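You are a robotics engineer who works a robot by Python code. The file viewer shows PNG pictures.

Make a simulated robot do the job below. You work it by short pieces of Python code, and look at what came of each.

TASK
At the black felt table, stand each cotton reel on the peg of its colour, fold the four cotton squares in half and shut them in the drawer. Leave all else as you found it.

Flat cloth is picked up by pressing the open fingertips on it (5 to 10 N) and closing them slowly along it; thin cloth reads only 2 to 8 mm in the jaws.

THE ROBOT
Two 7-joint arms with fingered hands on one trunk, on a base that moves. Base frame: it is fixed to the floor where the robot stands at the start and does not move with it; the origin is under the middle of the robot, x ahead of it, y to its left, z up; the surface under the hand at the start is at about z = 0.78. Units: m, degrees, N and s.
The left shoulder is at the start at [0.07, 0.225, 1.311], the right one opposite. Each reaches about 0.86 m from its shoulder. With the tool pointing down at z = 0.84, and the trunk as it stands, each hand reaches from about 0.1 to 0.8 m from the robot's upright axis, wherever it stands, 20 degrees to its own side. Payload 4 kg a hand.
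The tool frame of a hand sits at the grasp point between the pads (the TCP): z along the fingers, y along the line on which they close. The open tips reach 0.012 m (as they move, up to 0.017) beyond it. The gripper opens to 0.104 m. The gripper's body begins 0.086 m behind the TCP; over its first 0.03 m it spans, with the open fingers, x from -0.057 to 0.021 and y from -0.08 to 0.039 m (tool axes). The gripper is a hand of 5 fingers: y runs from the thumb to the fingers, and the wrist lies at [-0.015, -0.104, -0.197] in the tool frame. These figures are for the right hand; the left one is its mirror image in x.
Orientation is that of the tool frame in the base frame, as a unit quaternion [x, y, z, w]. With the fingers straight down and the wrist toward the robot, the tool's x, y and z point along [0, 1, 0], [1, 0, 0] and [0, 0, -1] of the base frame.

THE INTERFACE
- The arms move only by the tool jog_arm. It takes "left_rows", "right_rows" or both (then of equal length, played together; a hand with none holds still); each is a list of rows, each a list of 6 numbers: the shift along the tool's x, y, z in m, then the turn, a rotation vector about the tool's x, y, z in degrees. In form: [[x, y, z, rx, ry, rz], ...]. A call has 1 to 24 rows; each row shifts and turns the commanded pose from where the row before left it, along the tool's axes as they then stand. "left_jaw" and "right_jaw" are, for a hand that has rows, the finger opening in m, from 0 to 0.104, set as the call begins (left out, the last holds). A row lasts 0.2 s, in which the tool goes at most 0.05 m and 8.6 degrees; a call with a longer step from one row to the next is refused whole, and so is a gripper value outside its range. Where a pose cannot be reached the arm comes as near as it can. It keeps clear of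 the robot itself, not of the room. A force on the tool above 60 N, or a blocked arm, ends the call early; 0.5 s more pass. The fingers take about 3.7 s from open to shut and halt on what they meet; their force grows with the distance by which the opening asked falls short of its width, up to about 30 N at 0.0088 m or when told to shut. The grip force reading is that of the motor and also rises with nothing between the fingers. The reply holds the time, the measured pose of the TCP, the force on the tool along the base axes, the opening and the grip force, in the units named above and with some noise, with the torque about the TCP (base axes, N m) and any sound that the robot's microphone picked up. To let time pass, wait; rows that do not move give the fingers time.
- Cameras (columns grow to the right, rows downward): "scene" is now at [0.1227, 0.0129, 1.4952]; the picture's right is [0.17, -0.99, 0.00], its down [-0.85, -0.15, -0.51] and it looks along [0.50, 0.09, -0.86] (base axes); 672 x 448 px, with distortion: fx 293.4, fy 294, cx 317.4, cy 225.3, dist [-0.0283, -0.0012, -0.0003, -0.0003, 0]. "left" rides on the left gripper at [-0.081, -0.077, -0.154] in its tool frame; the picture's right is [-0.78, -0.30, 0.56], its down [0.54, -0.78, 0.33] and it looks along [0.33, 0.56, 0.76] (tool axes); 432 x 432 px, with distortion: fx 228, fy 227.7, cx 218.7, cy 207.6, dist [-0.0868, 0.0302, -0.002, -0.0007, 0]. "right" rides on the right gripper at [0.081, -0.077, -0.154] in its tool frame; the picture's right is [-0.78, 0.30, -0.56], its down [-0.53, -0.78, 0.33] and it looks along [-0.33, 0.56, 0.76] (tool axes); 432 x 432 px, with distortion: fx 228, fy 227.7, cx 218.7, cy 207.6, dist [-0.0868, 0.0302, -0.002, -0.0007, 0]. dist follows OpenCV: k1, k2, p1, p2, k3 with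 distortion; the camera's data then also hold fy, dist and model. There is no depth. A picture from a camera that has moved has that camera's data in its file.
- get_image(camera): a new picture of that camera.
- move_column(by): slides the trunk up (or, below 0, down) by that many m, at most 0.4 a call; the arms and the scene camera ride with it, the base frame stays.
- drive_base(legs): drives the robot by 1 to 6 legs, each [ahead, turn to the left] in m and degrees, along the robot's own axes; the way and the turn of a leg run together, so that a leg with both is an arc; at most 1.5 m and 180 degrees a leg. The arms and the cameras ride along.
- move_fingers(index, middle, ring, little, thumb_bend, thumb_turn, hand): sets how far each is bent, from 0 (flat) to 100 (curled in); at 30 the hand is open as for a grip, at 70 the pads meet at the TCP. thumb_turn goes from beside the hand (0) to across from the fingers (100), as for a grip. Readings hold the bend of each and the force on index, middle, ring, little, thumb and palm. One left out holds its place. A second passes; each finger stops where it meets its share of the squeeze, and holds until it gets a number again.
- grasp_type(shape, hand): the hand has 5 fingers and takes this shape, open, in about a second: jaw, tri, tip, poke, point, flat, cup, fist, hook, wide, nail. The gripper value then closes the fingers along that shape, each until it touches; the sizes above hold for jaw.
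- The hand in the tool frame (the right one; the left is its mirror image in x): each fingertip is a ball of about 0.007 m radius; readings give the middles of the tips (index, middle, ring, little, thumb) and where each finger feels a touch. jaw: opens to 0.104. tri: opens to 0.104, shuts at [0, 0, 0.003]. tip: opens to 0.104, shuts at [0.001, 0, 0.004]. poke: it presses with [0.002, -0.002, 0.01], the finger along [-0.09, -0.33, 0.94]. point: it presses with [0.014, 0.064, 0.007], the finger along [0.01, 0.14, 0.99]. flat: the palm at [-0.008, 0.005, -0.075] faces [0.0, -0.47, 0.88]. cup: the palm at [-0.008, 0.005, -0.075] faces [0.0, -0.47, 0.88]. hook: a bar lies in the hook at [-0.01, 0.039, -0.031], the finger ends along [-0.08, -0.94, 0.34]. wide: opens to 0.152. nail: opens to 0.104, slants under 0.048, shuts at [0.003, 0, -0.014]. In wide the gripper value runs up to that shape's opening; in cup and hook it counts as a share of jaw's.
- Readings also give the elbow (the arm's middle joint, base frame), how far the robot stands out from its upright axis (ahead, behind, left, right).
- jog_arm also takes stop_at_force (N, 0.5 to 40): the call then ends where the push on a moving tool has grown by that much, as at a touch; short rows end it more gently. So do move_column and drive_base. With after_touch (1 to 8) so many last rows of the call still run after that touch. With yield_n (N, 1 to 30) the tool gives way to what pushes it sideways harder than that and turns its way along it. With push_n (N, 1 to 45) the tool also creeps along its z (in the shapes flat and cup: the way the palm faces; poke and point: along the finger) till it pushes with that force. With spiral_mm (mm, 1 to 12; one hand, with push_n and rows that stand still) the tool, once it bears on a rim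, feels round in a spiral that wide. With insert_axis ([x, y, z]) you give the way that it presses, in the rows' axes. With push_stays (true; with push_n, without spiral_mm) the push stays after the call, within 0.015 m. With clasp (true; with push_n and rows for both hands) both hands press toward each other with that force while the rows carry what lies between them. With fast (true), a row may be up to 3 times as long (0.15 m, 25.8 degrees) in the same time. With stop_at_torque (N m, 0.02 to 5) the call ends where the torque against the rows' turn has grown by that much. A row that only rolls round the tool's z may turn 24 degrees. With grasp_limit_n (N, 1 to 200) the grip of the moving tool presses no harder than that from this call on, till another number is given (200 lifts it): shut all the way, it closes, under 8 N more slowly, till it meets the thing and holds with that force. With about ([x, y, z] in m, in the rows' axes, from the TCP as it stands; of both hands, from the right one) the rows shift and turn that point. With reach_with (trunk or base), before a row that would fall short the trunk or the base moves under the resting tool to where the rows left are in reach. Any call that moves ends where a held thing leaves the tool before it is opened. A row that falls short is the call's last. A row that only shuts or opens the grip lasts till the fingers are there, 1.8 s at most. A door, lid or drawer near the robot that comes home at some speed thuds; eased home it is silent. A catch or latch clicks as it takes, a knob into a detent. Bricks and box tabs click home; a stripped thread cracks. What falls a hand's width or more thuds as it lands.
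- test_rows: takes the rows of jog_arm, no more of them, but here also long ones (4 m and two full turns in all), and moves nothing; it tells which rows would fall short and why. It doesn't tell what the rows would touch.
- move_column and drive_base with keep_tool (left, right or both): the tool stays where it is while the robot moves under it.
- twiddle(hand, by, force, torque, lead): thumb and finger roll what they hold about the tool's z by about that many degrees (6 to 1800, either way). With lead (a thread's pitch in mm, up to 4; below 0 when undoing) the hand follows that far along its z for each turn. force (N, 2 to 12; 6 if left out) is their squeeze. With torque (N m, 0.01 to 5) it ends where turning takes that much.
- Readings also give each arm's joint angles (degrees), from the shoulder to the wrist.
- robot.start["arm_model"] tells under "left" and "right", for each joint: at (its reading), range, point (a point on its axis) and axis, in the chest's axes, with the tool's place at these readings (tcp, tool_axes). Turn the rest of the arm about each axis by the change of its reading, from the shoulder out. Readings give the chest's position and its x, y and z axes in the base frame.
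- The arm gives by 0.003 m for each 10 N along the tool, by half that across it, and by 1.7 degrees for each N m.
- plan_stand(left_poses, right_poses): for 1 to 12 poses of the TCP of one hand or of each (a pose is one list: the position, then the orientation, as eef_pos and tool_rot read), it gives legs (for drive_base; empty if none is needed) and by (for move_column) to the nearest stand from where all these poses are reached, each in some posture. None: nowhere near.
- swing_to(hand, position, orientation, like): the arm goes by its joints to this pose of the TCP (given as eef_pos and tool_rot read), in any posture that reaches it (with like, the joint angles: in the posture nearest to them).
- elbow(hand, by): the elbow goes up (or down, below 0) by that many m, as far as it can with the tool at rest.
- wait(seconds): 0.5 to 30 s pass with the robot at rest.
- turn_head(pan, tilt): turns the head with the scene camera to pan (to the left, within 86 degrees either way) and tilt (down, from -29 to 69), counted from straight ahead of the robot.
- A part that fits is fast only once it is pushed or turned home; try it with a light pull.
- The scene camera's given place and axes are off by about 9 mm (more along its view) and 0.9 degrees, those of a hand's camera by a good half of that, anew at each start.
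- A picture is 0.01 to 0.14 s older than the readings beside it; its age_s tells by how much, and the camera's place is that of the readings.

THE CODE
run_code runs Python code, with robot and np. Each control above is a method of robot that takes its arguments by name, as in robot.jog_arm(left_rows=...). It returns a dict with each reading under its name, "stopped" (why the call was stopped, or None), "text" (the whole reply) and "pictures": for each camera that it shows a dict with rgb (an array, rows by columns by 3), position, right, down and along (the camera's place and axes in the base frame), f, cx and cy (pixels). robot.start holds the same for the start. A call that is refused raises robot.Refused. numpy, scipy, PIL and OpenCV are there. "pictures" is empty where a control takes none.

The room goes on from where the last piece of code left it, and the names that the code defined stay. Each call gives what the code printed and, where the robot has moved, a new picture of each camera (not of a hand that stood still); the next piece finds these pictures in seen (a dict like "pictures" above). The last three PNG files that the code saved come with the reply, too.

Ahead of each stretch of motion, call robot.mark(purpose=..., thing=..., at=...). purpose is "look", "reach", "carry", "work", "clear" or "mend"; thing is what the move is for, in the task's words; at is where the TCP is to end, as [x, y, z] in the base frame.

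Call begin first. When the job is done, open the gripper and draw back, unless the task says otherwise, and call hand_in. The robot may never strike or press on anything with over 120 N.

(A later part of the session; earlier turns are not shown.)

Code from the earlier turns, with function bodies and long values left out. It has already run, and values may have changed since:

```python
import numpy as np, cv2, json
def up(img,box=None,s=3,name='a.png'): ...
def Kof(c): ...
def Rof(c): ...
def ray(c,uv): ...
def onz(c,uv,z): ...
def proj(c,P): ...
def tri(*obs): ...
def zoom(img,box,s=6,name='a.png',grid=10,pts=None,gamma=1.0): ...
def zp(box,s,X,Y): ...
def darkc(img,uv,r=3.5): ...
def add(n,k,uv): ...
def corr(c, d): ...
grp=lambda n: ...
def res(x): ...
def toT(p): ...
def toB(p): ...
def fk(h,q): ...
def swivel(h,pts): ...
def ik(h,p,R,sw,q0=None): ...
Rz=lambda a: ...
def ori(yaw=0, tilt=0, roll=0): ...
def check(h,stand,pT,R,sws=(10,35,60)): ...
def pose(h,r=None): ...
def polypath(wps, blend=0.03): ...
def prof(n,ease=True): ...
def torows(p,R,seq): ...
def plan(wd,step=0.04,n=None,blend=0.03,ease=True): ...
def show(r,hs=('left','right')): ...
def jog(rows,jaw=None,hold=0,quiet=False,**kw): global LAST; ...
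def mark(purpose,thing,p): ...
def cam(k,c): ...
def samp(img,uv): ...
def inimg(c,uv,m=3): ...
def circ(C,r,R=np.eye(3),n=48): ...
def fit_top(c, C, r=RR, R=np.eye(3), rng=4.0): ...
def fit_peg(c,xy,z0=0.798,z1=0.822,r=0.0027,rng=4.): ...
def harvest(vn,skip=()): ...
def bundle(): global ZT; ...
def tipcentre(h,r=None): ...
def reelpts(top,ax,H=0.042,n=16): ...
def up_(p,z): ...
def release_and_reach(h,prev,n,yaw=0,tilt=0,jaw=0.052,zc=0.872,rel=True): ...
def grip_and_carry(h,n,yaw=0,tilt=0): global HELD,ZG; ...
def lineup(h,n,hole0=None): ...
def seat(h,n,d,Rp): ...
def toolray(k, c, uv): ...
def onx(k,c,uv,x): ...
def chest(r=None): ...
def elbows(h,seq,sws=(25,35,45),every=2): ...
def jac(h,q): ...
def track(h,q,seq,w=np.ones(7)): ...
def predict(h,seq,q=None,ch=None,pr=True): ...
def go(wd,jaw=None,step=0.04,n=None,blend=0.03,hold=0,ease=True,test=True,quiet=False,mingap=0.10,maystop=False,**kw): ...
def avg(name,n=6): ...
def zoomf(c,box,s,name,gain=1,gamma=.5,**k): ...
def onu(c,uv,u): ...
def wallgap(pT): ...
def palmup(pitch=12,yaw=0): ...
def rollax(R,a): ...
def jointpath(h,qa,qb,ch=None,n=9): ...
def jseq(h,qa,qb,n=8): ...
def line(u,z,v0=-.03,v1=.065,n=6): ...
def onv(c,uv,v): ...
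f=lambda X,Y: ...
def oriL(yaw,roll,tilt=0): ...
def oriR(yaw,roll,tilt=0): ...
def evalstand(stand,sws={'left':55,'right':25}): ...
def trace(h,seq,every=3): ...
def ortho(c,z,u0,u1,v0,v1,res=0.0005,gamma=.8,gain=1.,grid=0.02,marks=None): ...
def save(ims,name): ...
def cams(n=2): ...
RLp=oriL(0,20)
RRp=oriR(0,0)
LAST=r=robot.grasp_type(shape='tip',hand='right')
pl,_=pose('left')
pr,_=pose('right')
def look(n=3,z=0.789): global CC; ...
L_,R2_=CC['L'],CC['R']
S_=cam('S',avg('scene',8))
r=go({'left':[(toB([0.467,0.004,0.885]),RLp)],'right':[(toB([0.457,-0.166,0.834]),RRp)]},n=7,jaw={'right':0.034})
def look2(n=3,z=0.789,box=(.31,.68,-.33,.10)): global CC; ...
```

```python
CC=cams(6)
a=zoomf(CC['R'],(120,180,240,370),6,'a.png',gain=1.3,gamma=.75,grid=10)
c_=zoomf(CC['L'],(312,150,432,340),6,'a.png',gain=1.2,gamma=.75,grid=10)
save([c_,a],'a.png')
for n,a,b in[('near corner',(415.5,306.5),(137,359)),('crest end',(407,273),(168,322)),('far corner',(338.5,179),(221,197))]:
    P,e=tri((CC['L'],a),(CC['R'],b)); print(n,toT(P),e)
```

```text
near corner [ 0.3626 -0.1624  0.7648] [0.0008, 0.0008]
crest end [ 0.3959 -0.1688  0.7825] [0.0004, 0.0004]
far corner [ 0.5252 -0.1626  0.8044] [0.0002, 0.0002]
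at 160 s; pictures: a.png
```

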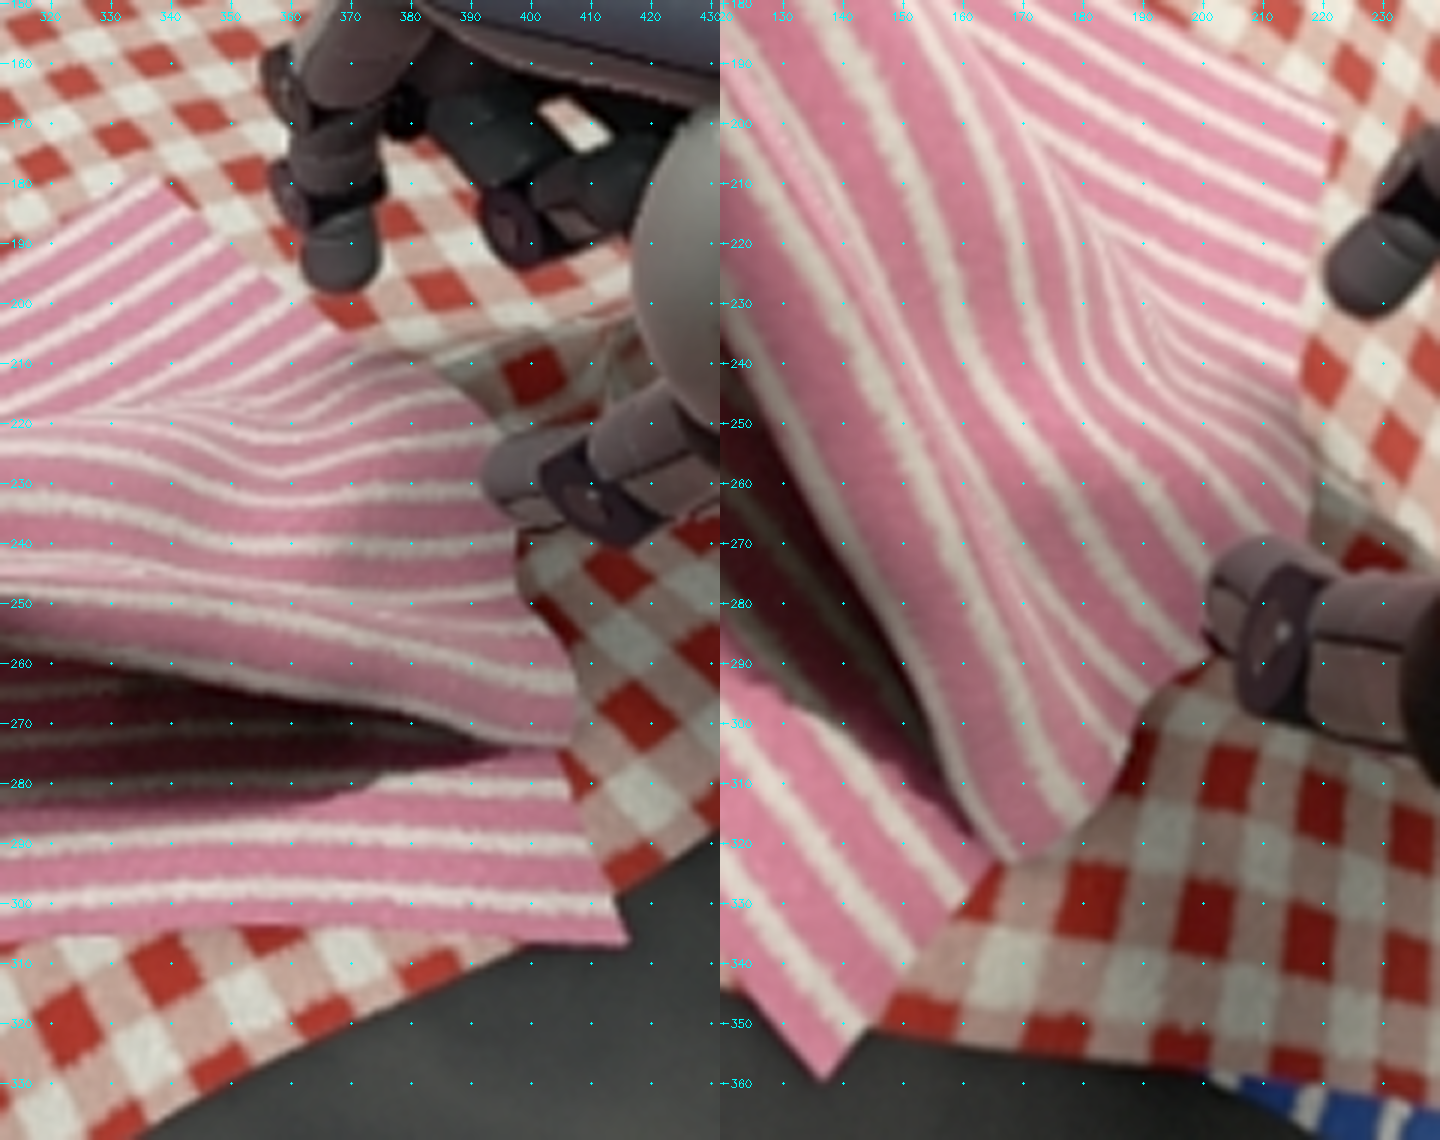

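```python
mark('mend','pink cotton square',toB([0.445,0.05,0.85]))
r=go({'left':[(toB([0.467,0.10,0.888]),RLp),(toB([0.467,0.215,0.878]),RLp)],'right':[(toB([0.45,-0.07,0.855]),RRp),(toB([0.445,0.045,0.85]),RRp)]},step=0.022,jaw={'right':0.062})
CC=cams(4)
a=zoomf(CC['R'],(0,0,330,432),2.4,'a.png',gain=1.2,gamma=.75,grid=20)
c_=zoomf(CC['L'],(150,0,432,432),2.4,'a.png',gain=1.1,gamma=.75,grid=20)
save([c_,a],'b.png')
save([ortho(CC[k],0.785,.31,.66,-.08,.28) for k in 'SR'],'a.png')
```

```text
pred right elbow gap 0.125 at [ 0.052 -0.187  0.957] wrist gap 0.131 low [ 0.077 -0.093  0.938] end sw 26 margin j2 19 q [ 42.  -4. -44.  82.  12. -80.  25.]
left T [0.4667 0.215  0.8767] y [ 1.    -0.005 -0.005] z [-0.006 -0.349 -0.937] w 0.0061 grip 19.9 F [-0.1, -1.3, -0.7] ff [0.1, 0.1, 0.0, 0.0, 0.1, 0.1] elbowT [0.205 0.543 0.95 ] sw 51 q [19.7, 44.1, -21.6, 118.0, 29.6, -77.7, 64.8]
right T [0.4447 0.0452 0.8498] y [ 1.     0.003 -0.003] z [-0.003 -0.003 -1.   ] w 0.0602 grip 0.1 F [1.0, -0.5, 0.1] ff [0.1, 0.0, 0.1, 0.0, 0.1, 0.0] elbowT [ 0.084 -0.116  0.951] sw 34 q [45.8, -0.8, -50.3, 81.7, 17.0, -79.3, 30.0]
  > left joints allow a turn about the tool's z of: [220.0, -110.0]
  > right joints allow a turn about the tool's z of: [40.0, -100.0]
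  > stops so far: 1
at 163 s; pictures: scene, right, left, b.png, a.png
```

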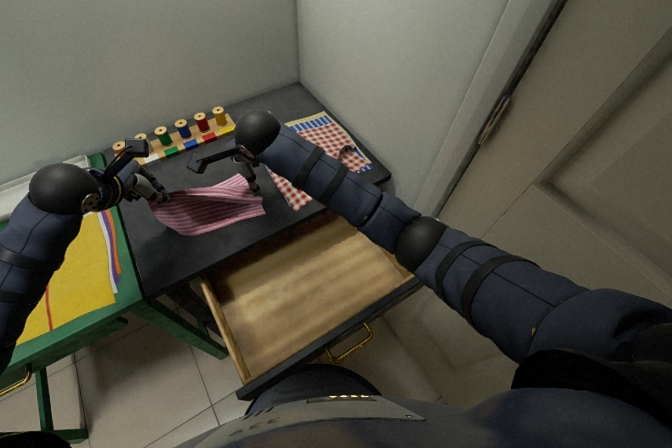

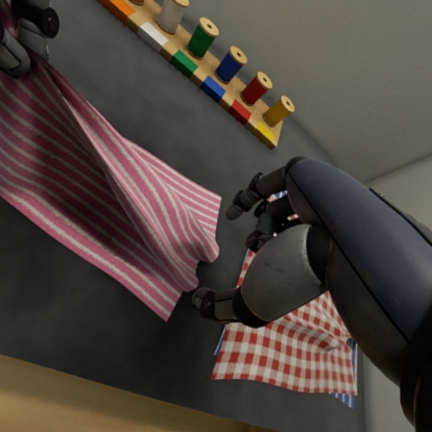

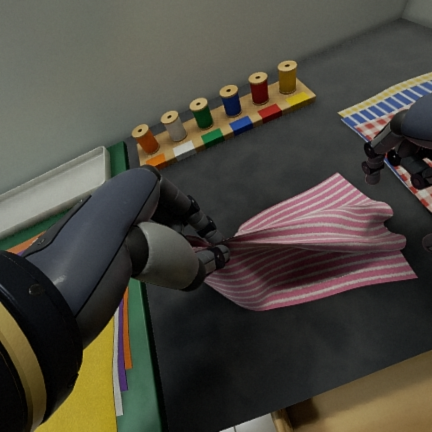

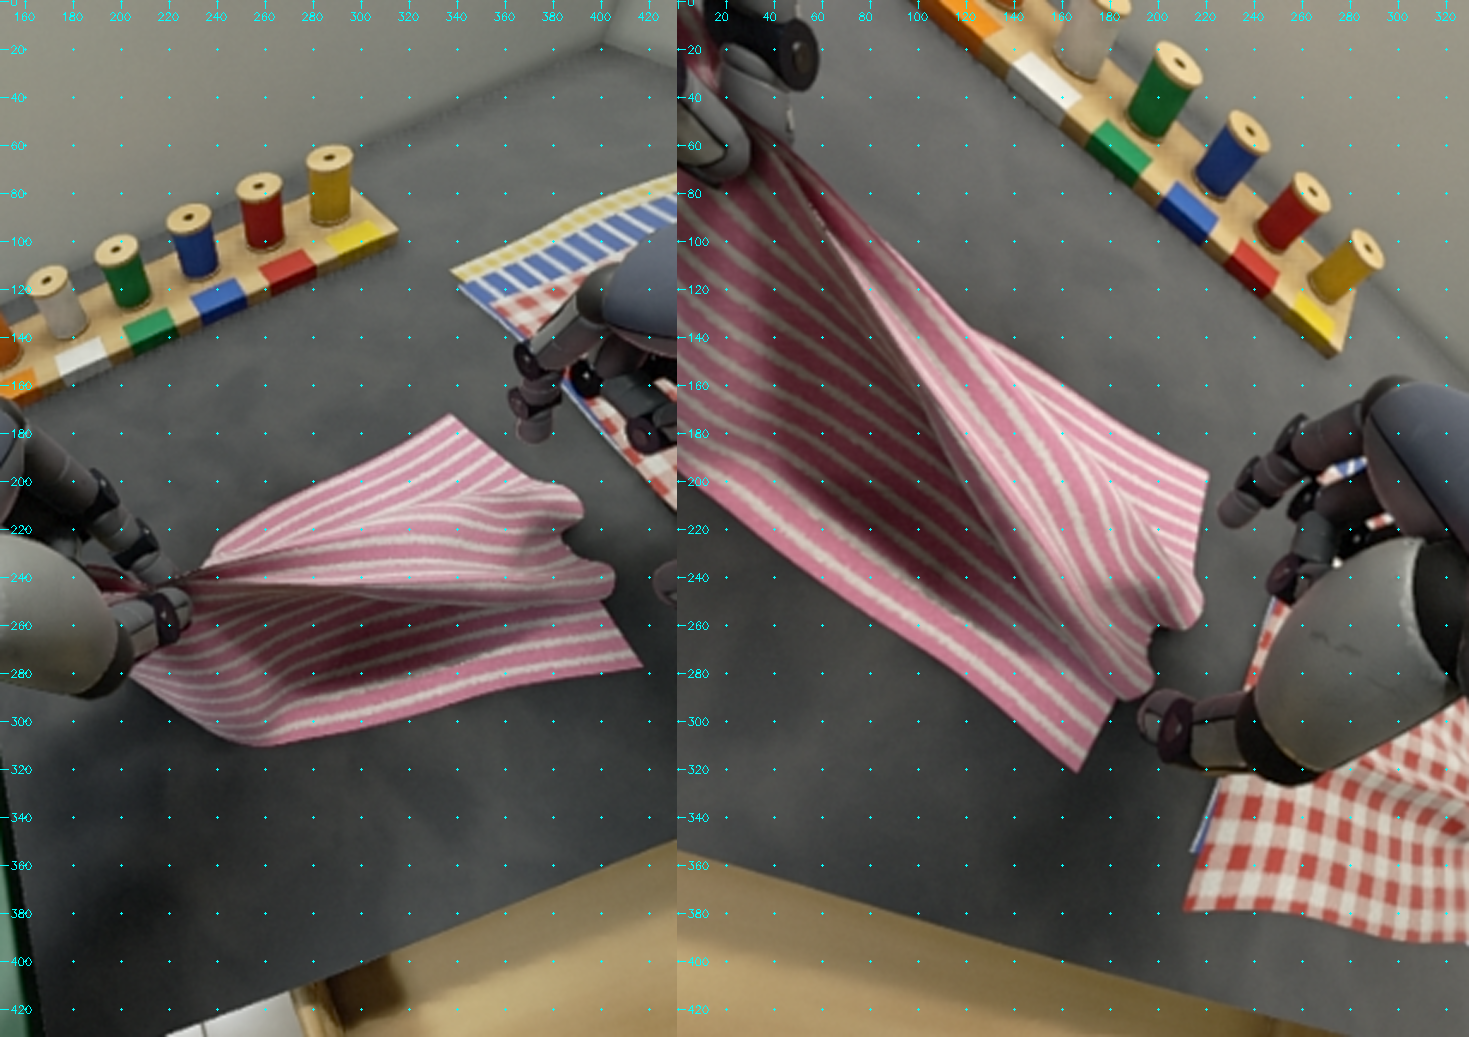

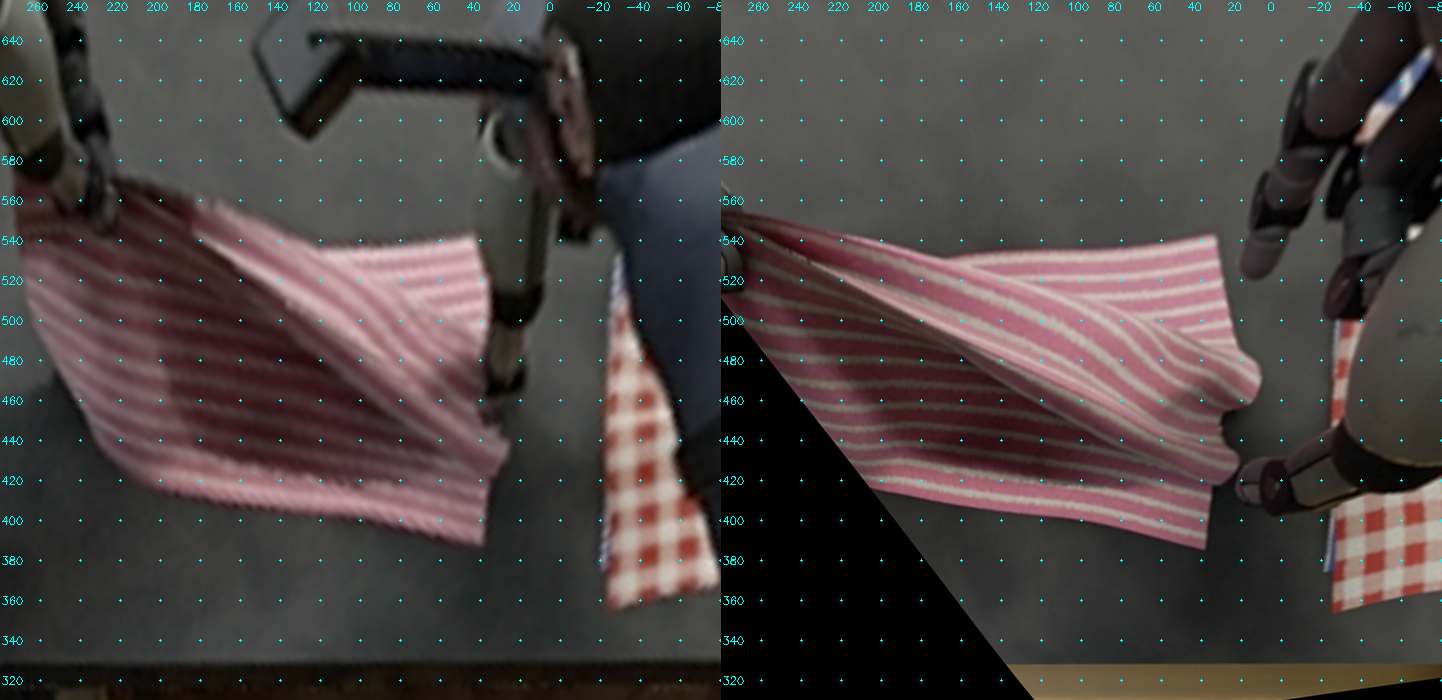

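```python
CC=cams(6)
zoomf(CC['S'],(140,150,290,250),8,'a.png',gain=1.1,gamma=.8)
a=zoomf(CC['R'],(120,170,240,340),6,'b.png',gain=1.3,gamma=.75,grid=10)
c_=zoomf(CC['L'],(312,140,432,310),6,'b.png',gain=1.2,gamma=.75,grid=10)
save([c_,a],'b.png')
for k in 'SLR': print(k,toT(CC[k]['position']))
```

```text
S [-0.0184  0.1406  1.3579]
L [0.3822 0.1929 1.06  ]
R [0.3676 0.1248 1.002 ]
at 163 s; pictures: a.png, b.png
```

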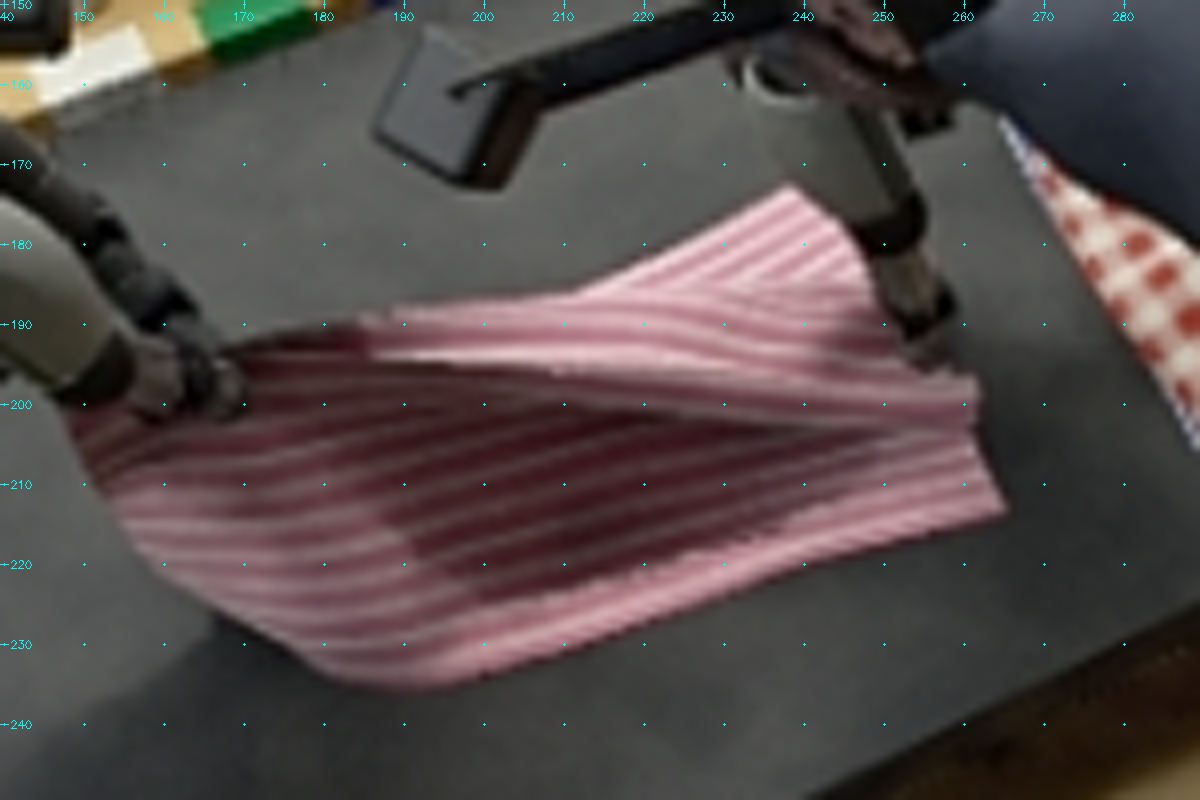

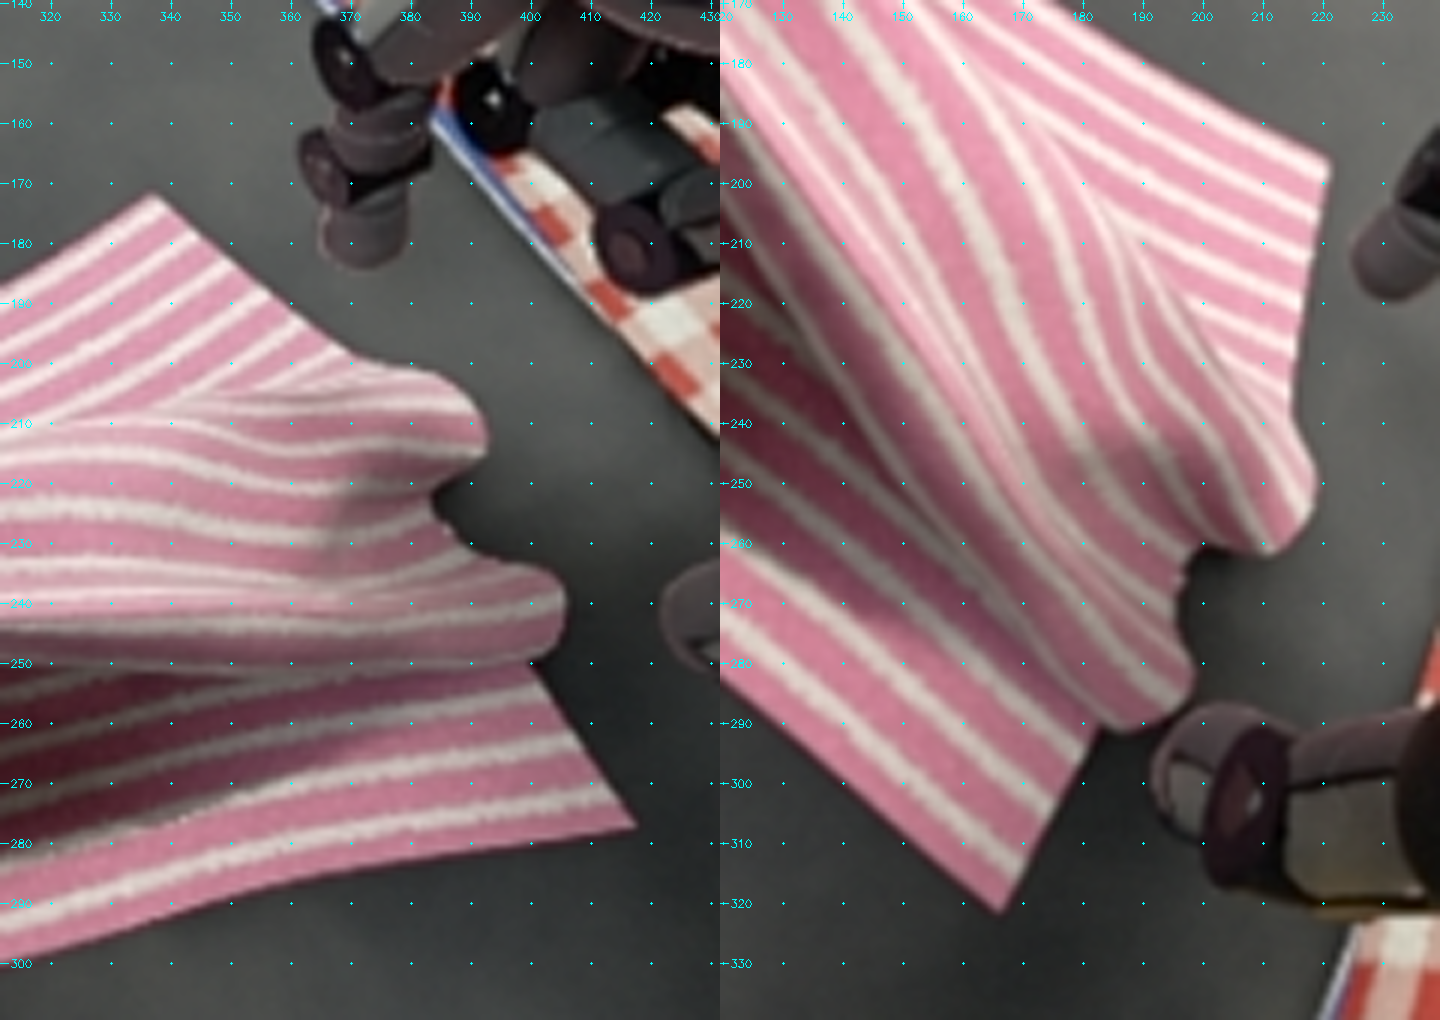

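```python
f=lambda X,Y: zp((140,150),8,X,Y)
for n,s_,a,b in[('far corner',f(791,184),(337,171.5),(221.3,196)),('near corner',f(1008,511),(417.5,277.3),(166,321.7)),('near crest',f(976,390),(405.5,238),(198,283)),('far crest',None,(392,210),(218.5,253)),('valley',None,(386,226),(197,264))]:
    o=[(CC['L'],a),(CC['R'],b)]+([(CC['S'],s_)] if s_ else [])
    P,e=tri(*o); print(n,toT(P),e,[toT(onz(c,uv,.783))[:2] for c,uv in o])
```

```text
far corner [0.5332 0.042  0.7974] [0.0018, 0.0033, 0.0033] [array([0.5436, 0.0339]), array([0.5453, 0.0324]), array([0.5445, 0.0424])]
near corner [0.3858 0.0396 0.7861] [0.0014, 0.0009, 0.001] [array([0.3859, 0.0394]), array([0.3854, 0.0376]), array([0.3889, 0.0383])]
near crest [0.4256 0.0287 0.7965] [0.0013, 0.0023, 0.0011] [array([0.4265, 0.0212]), array([0.4315, 0.0207]), array([0.4352, 0.0269])]
far crest [0.4538 0.0314 0.8193] [0.0031, 0.0031] [array([0.4624, 0.0108]), array([0.4736, 0.0093])]
valley [0.4474 0.0317 0.7866] [0.0006, 0.0006] [array([0.4478, 0.0301]), array([0.4492, 0.0296])]
at 163 s; pictures: none, as the robot has not moved
```

```python
mark('mend','pink cotton square',toB([0.52,0.06,0.792]))
r=go({'right':[(toB([0.52,0.06,0.842]),RRp),(toB([0.521,0.06,0.812]),RRp)]},n=9,jaw=0.014,blend=0.02)
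r=go({'right':[(toB([0.521,0.06,0.796]),RRp)]},n=2,quiet=True)
r=jog({'right':[[0]*6]*7},push_n=5)
pr,_=pose('right'); pl,_=pose('left')
mark('mend','pink cotton square',pr+toB([0.085,0,0]))
r=go({'right':[(pr+toB([0.085,0,0]),RRp)]},step=0.01,push_n=5)
CC=cams(3)
save([ortho(CC[k],0.783,.31,.68,-.08,.28) for k in 'LR'],'a.png')
```

```text
pred right elbow gap 0.189 at [ 0.087 -0.114  0.953] wrist gap 0.333 low [ 0.087 -0.114  0.953] end sw 34 margin j2 11 q [ 54. -12. -50.  51.  17. -62.  26.]
right T [0.5219 0.0599 0.8128] y [1.    0.003 0.007] z [ 0.007  0.001 -1.   ] w 0.015 grip 0.1 F [-1.5, -1.9, 0.5] ff [0.2, 0.0, 0.0, 0.1, 0.0, 0.0] elbowT [ 0.14  -0.099  1.027] sw 58 q [62.1, -6.9, -70.3, 51.2, 33.1, -57.4, 36.8]
  > right joints allow a turn about the tool's z of: [30.0, -50.0]
  > stops so far: 1
right T [0.5205 0.0603 0.7923] y [ 1.    -0.005  0.   ] z [ 0.     0.006 -1.   ] w 0.0155 grip 0.1 F [-0.9, -2.6, 4.2] ff [0.0, 0.0, 0.1, 0.0, 0.1, 0.0] elbowT [ 0.141 -0.095  1.027] sw 61 q [62.2, -7.4, -74.2, 48.1, 35.1, -54.0, 38.5]
  > right joints allow a turn about the tool's z of: [30.0, -40.0]
  > stops so far: 1
  pred right elbow gap 0.197 at [ 0.142 -0.092  1.029] wrist gap 0.350 low [ 0.142 -0.092  1.029] end sw -124 margin j2 -7 q [ 71. -30. -67.   4.  49. -36.  13.]
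right hand would fall short: row 6, 7, 8, 9, 10 (row 6: the arm is stretched; short by 0.01 m and 0.0 degrees; no clear posture reaches the last pose from here; it does with the base 0.1 m ahead and 0.0 to the left and the trunk moved by -0.15; with reach_with the robot looks for a place from which the rows are in reach)
right fingertips at the last pose, as now bent (base frame): [[0.604, 0.147, 0.786], [0.588, 0.137, 0.837], [0.587, 0.119, 0.845], [0.588, 0.107, 0.852], [0.575, 0.143, 0.787]]
Traceback (most recent call last):
  File "code69", line 8, in <module>
    r=go({'right':[(pr+toB([0.085,0,0]),RRp)]},step=0.01,push_n=5)
  File "code28", line 18, in go
    if not t.startswith('every row'): print(t); raise RuntimeError('not in reach')
                                                ^^^^^^^^^^^^^^^^^^^^^^^^^^^^^^^^^^
RuntimeError: not in reach
at 168 s; pictures: scene, right
```

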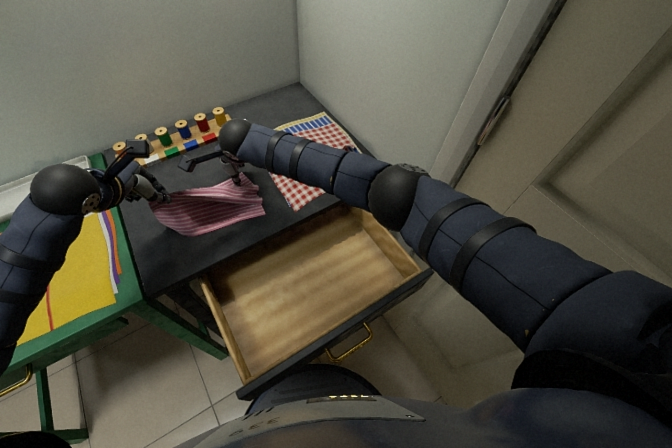

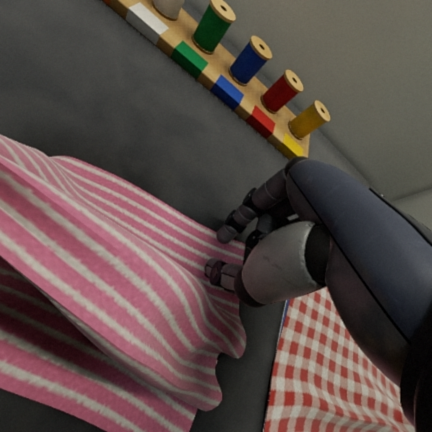

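```python
pr,_=pose('right')
for tl,d in((16,0.08),(20,0.08),(22,0.075)):
    wd={'right':[(pr+toB([d,-0.004,0.0145*np.sin(np.radians(tl))-0.0003]),ori(0,tl))]}
    rows,seq=plan(wd,0.01); t=robot.test_rows(right_rows=rows['right'])['text'].split('\n')[0]; print(tl,d,len(rows['right']),t)
    if t.startswith('every'): break
r=go(wd,step=0.01,push_n=5)
CC=cams(3)
save([ortho(CC[k],0.783,.31,.68,-.08,.28) for k in 'LR'],'a.png')
```

```text
16 0.08 12 every row is in reach
  pred right elbow gap 0.195 at [ 0.141 -0.094  1.027] wrist gap 0.346 low [ 0.141 -0.094  1.027] end sw 62 margin j2 2 q [ 65. -21. -74.  17.  29. -26.  37.]
right T [0.6001 0.056  0.797 ] y [0.964 0.003 0.267] z [ 0.267 -0.005 -0.964] w 0.0156 grip 0.0 F [-4.3, 0.0, 2.4] ff [0.0, 0.0, 0.0, 0.0, 0.0, 0.0] elbowT [ 0.158 -0.025  1.053] sw 69 q [66.1, -20.3, -81.3, 17.5, 35.4, -25.8, 38.6]
  > right joints allow a turn about the tool's z of: [0.0, 0.0]
  > stops so far: 1
at 171 s; pictures: scene, right, a.png
```

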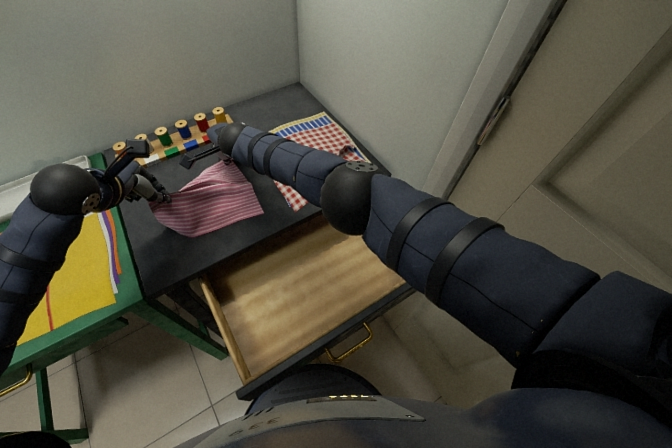

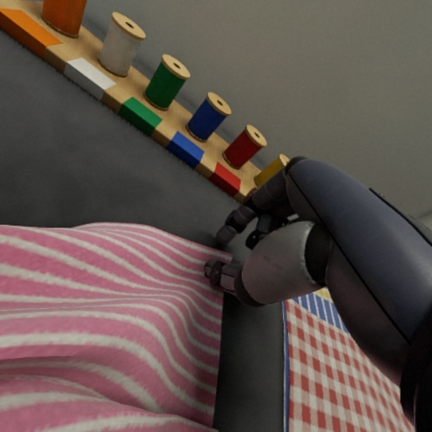

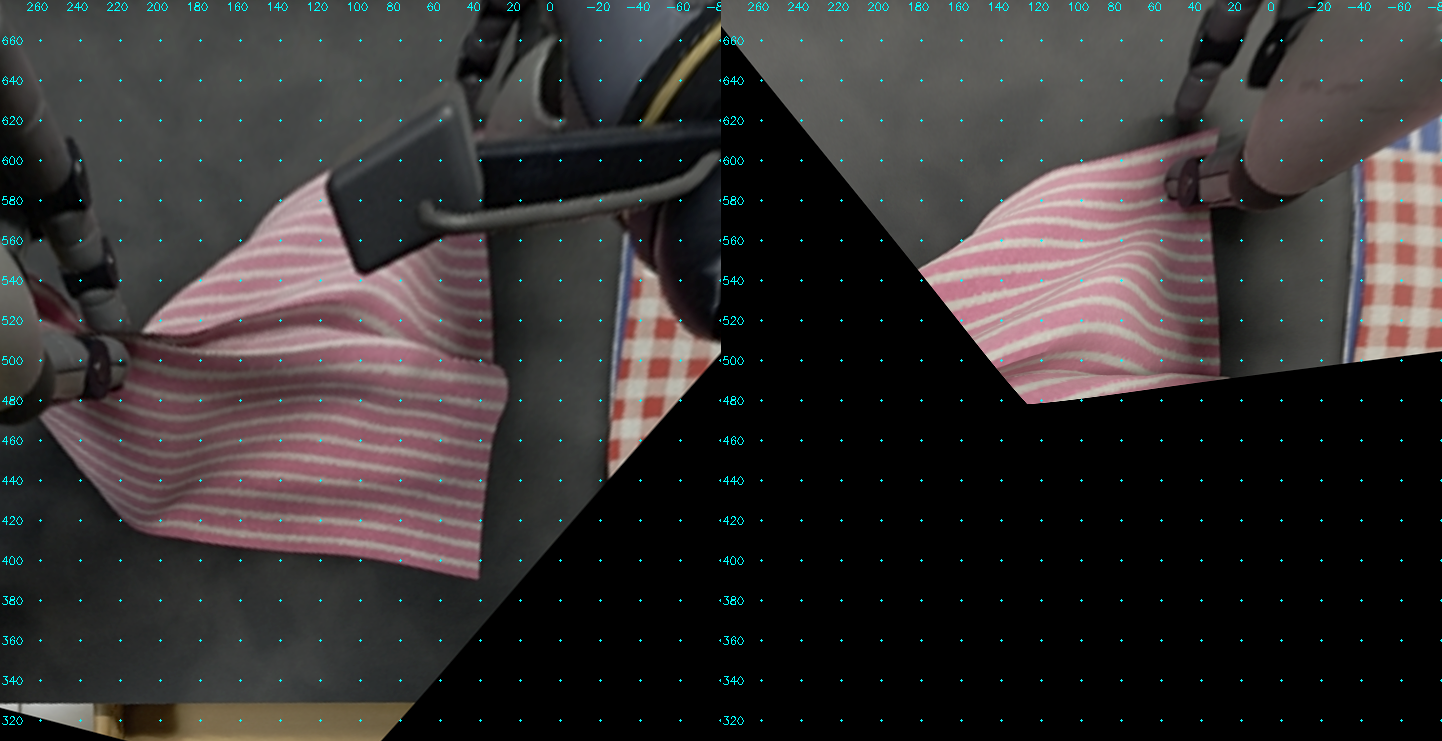

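```python
pr,R_=pose('right')
mark('mend','pink cotton square',toB([0.39,0.06,0.792]))
r=go({'right':[(pr+toB([-0.012,0,0.04]),R_),(toB([0.422,0.06,0.842]),RRp),(toB([0.422,0.06,0.796]),RRp)]},step=0.03,blend=0.025)
r=jog({'right':[[0]*6]*5},push_n=5)
pr,_=pose('right')
r=go({'right':[(pr+toB([-0.031,0,0]),RRp)]},step=0.008,push_n=5)
CC=cams(3)
save([ortho(CC[k],0.783,.31,.68,-.08,.28) for k in 'LR'],'a.png')
```

```text
pred right elbow gap 0.113 at [ 0.116 -0.184  1.042] wrist gap 0.340 low [ 0.107 -0.182  1.021] end sw 72 margin j2 6 q [ 62.   9. -85.  82.  32. -64.  58.]
right T [0.4219 0.0598 0.7943] y [ 1.    -0.     0.008] z [ 0.008 -0.003 -1.   ] w 0.0156 grip 0.1 F [-1.3, -0.2, 2.0] ff [0.1, 0.0, 0.0, 0.0, 0.0, 0.0] elbowT [ 0.108 -0.183  1.026] sw 73 q [63.1, 9.1, -87.2, 82.7, 31.8, -63.6, 60.1]
  > right joints allow a turn about the tool's z of: [70.0, -100.0]
  > stops so far: 1
right T [0.4221 0.0603 0.7926] y [1.    0.001 0.008] z [ 0.008 -0.003 -1.   ] w 0.0156 grip 0.2 F [-1.3, -0.7, 5.4] ff [0.1, 0.0, 0.0, 0.0, 0.0, 0.0] elbowT [ 0.108 -0.182  1.025] sw 73 q [62.9, 8.9, -87.2, 82.3, 31.7, -63.3, 60.0]
  > right joints allow a turn about the tool's z of: [70.0, -100.0]
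  > stops so far: 1
  pred right elbow gap 0.111 at [ 0.096 -0.198  1.02 ] wrist gap 0.335 low [ 0.096 -0.198  1.02 ] end sw 73 margin j2 32 q [ 62.  12. -88.  90.  30. -67.  63.]
right T [0.3926 0.0607 0.7931] y [1.    0.001 0.006] z [ 0.006  0.002 -1.   ] w 0.0116 grip 0.1 F [2.8, 0.4, 5.9] ff [2.1, 0.0, 0.1, 0.1, 0.1, 0.0] elbowT [ 0.095 -0.197  1.018] sw 73 q [61.4, 12.3, -87.4, 90.0, 29.4, -66.5, 62.9]
  > right joints allow a turn about the tool's z of: [80.0, -120.0]
  > stops so far: 1
at 176 s; pictures: scene, right, a.png
```

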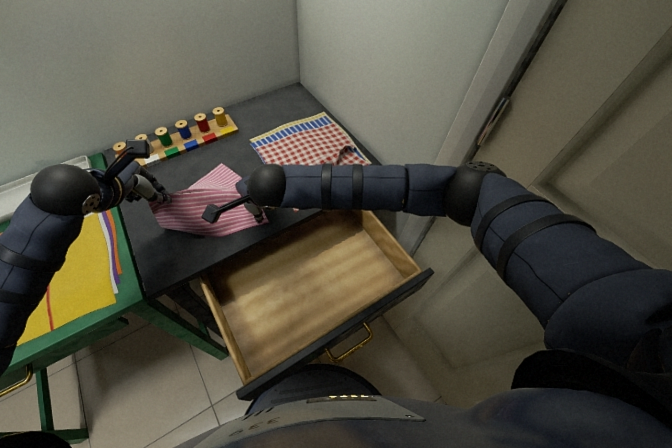

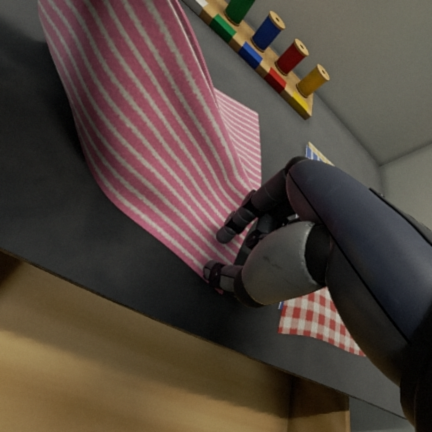

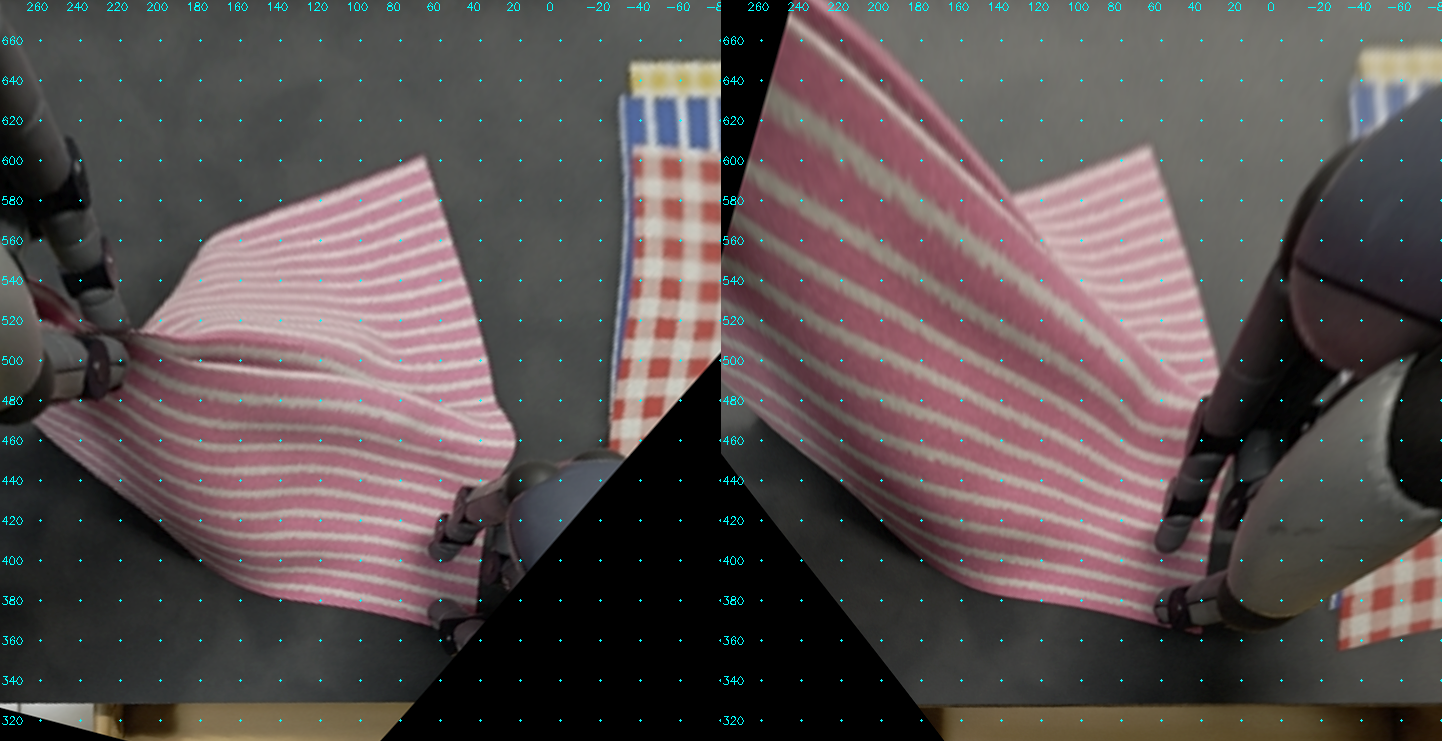

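```python
pr,R_=pose('right'); PR=np.array([0.484,0.067,0.])
mark('mend','pink cotton square',toB(PR+[0,0,0.792]))
r=go({'right':[(pr+toB([0.0,0,0.035]),R_)]},n=3,quiet=True)
r=go({'right':[(toB(PR+[-0.02,-0.004,0.845]),RRp),(toB(PR+[0,0,0.825]),RRp)]},n=8,blend=0.02,jaw=0.058)
r=go({'right':[(toB(PR+[0,0,0.795]),RRp)]},step=0.012)
r=jog({'right':[[0]*6]*6},push_n=6)
CC=cams(3)
save([ortho(CC[k],0.783,.31,.68,-.08,.28) for k in 'LR'],'a.png')
```

```text
pred right elbow gap 0.105 at [ 0.101 -0.201  1.032] wrist gap 0.335 low [ 0.101 -0.201  1.032] end sw 72 margin j2 23 q [ 67.   0. -83.  66.  39. -61.  50.]
right T [0.4843 0.0669 0.8253] y [1.    0.001 0.   ] z [ 0.     0.003 -1.   ] w 0.0585 grip 0.1 F [0.1, -0.1, 2.1] ff [0.1, 0.1, 0.1, 0.0, 0.0, 0.1] elbowT [ 0.138 -0.142  1.048] sw 72 q [67.1, 0.5, -83.0, 66.3, 38.8, -60.5, 50.2]
  > right joints allow a turn about the tool's z of: [50.0, -70.0]
  > stops so far: 1
  pred right elbow gap 0.149 at [ 0.138 -0.141  1.046] wrist gap 0.356 low [ 0.135 -0.134  1.035] end sw 72 margin j2 22 q [ 65.  -1. -84.  63.  37. -57.  50.]
right T [0.484  0.0672 0.7947] y [1.    0.001 0.   ] z [ 0.     0.003 -1.   ] w 0.0585 grip 0.1 F [-1.0, 0.4, 2.0] ff [0.0, 0.0, 0.1, 0.0, 0.1, 0.1] elbowT [ 0.134 -0.134  1.034] sw 71 q [64.4, -0.5, -83.8, 62.9, 36.7, -57.2, 50.1]
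  > right joints allow a turn about the tool's z of: [50.0, -70.0]
  > stops so far: 1
right T [0.484  0.0672 0.792 ] y [ 1.     0.001 -0.001] z [-0.001  0.002 -1.   ] w 0.0585 grip 0.1 F [0.3, -0.6, 6.7] ff [2.7, 0.0, 0.0, 0.0, 0.0, 0.0] elbowT [ 0.134 -0.133  1.033] sw 71 q [64.1, -0.7, -83.8, 62.4, 36.7, -56.8, 49.8]
  > right joints allow a turn about the tool's z of: [50.0, -70.0]
  > stops so far: 1
at 182 s; pictures: scene, right, a.png
```

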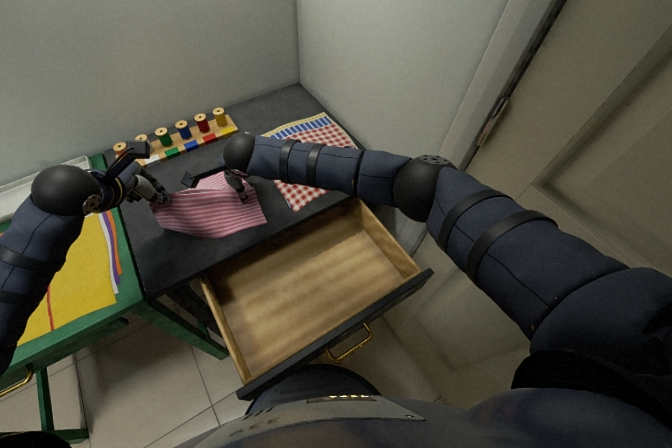

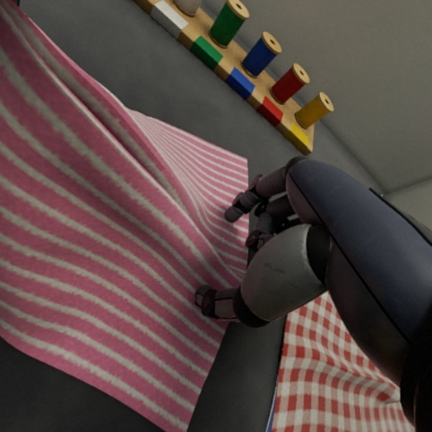

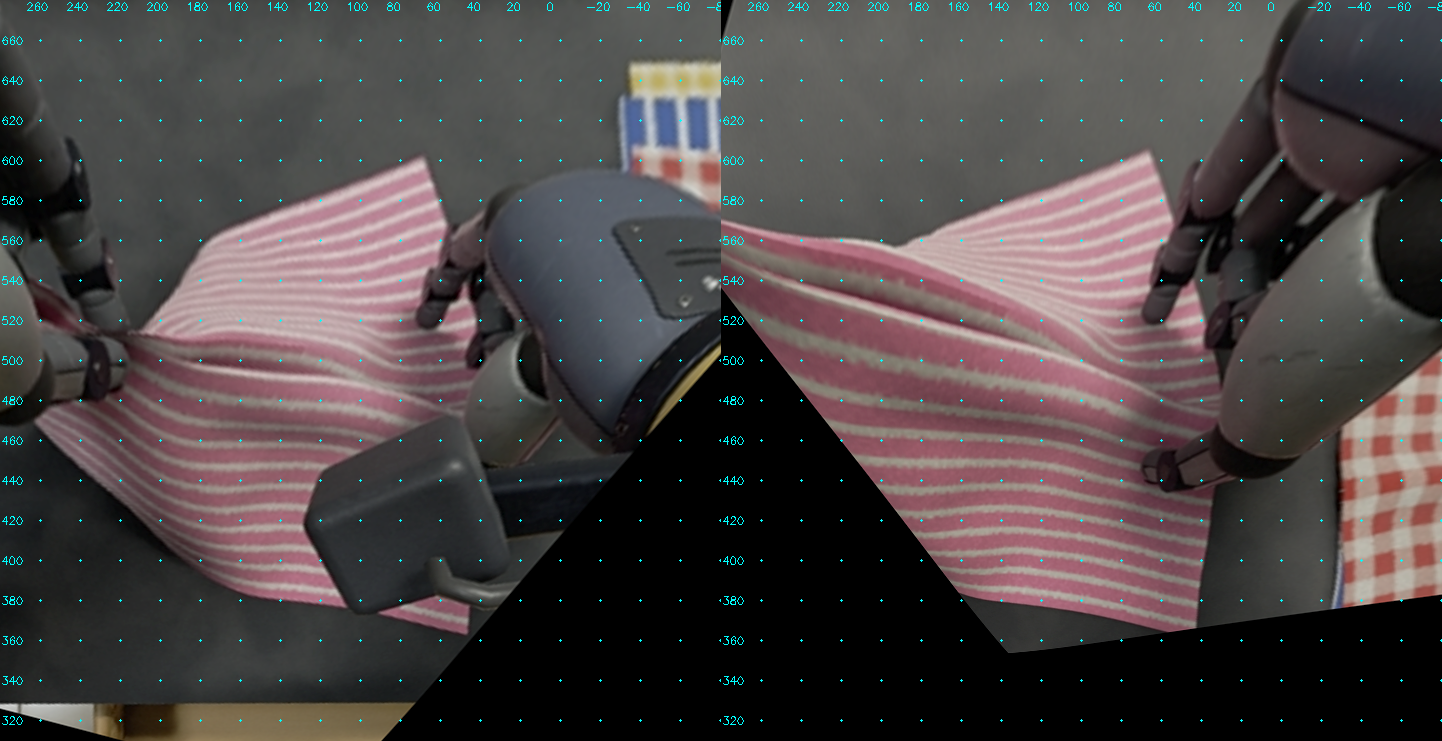

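```python
r=jog({'right':[[0]*6]*8},jaw=0.0,push_n=6,grasp_limit_n=16)
print(r['right_fingertips'],r['right_bend'])
CC=cams(3)
save([ortho(CC[k],0.783,.31,.68,-.08,.28) for k in 'LR'],'a.png')
zoomf(CC['R'],(100,140,300,360),5,'b.png',gain=1.3,gamma=.75,grid=0)
```

```text
right T [0.4834 0.0673 0.7915] y [ 1.     0.001 -0.001] z [-0.001  0.002 -1.   ] w 0.001 grip 15.7 F [-2.3, 0.1, 3.7] ff [0.0, 0.0, 0.0, 0.0, 0.0, 0.0] elbowT [ 0.134 -0.133  1.032] sw 71 q [64.0, -0.6, -83.7, 62.6, 36.5, -56.9, 49.8]
  > right joints allow a turn about the tool's z of: [50.0, -70.0]
  > stops so far: 1
[[0.0042, -0.0071, 0.0005], [-0.0084, -0.0017, -0.0591], [-0.0253, -0.0041, -0.067], [-0.0373, -0.006, -0.0703], [-0.0002, -0.02, 0.0017]] [73.0, 100.0, 100.0, 100.0, 58.0, 100.0]
at 187 s; pictures: scene, right, a.png, b.png
```

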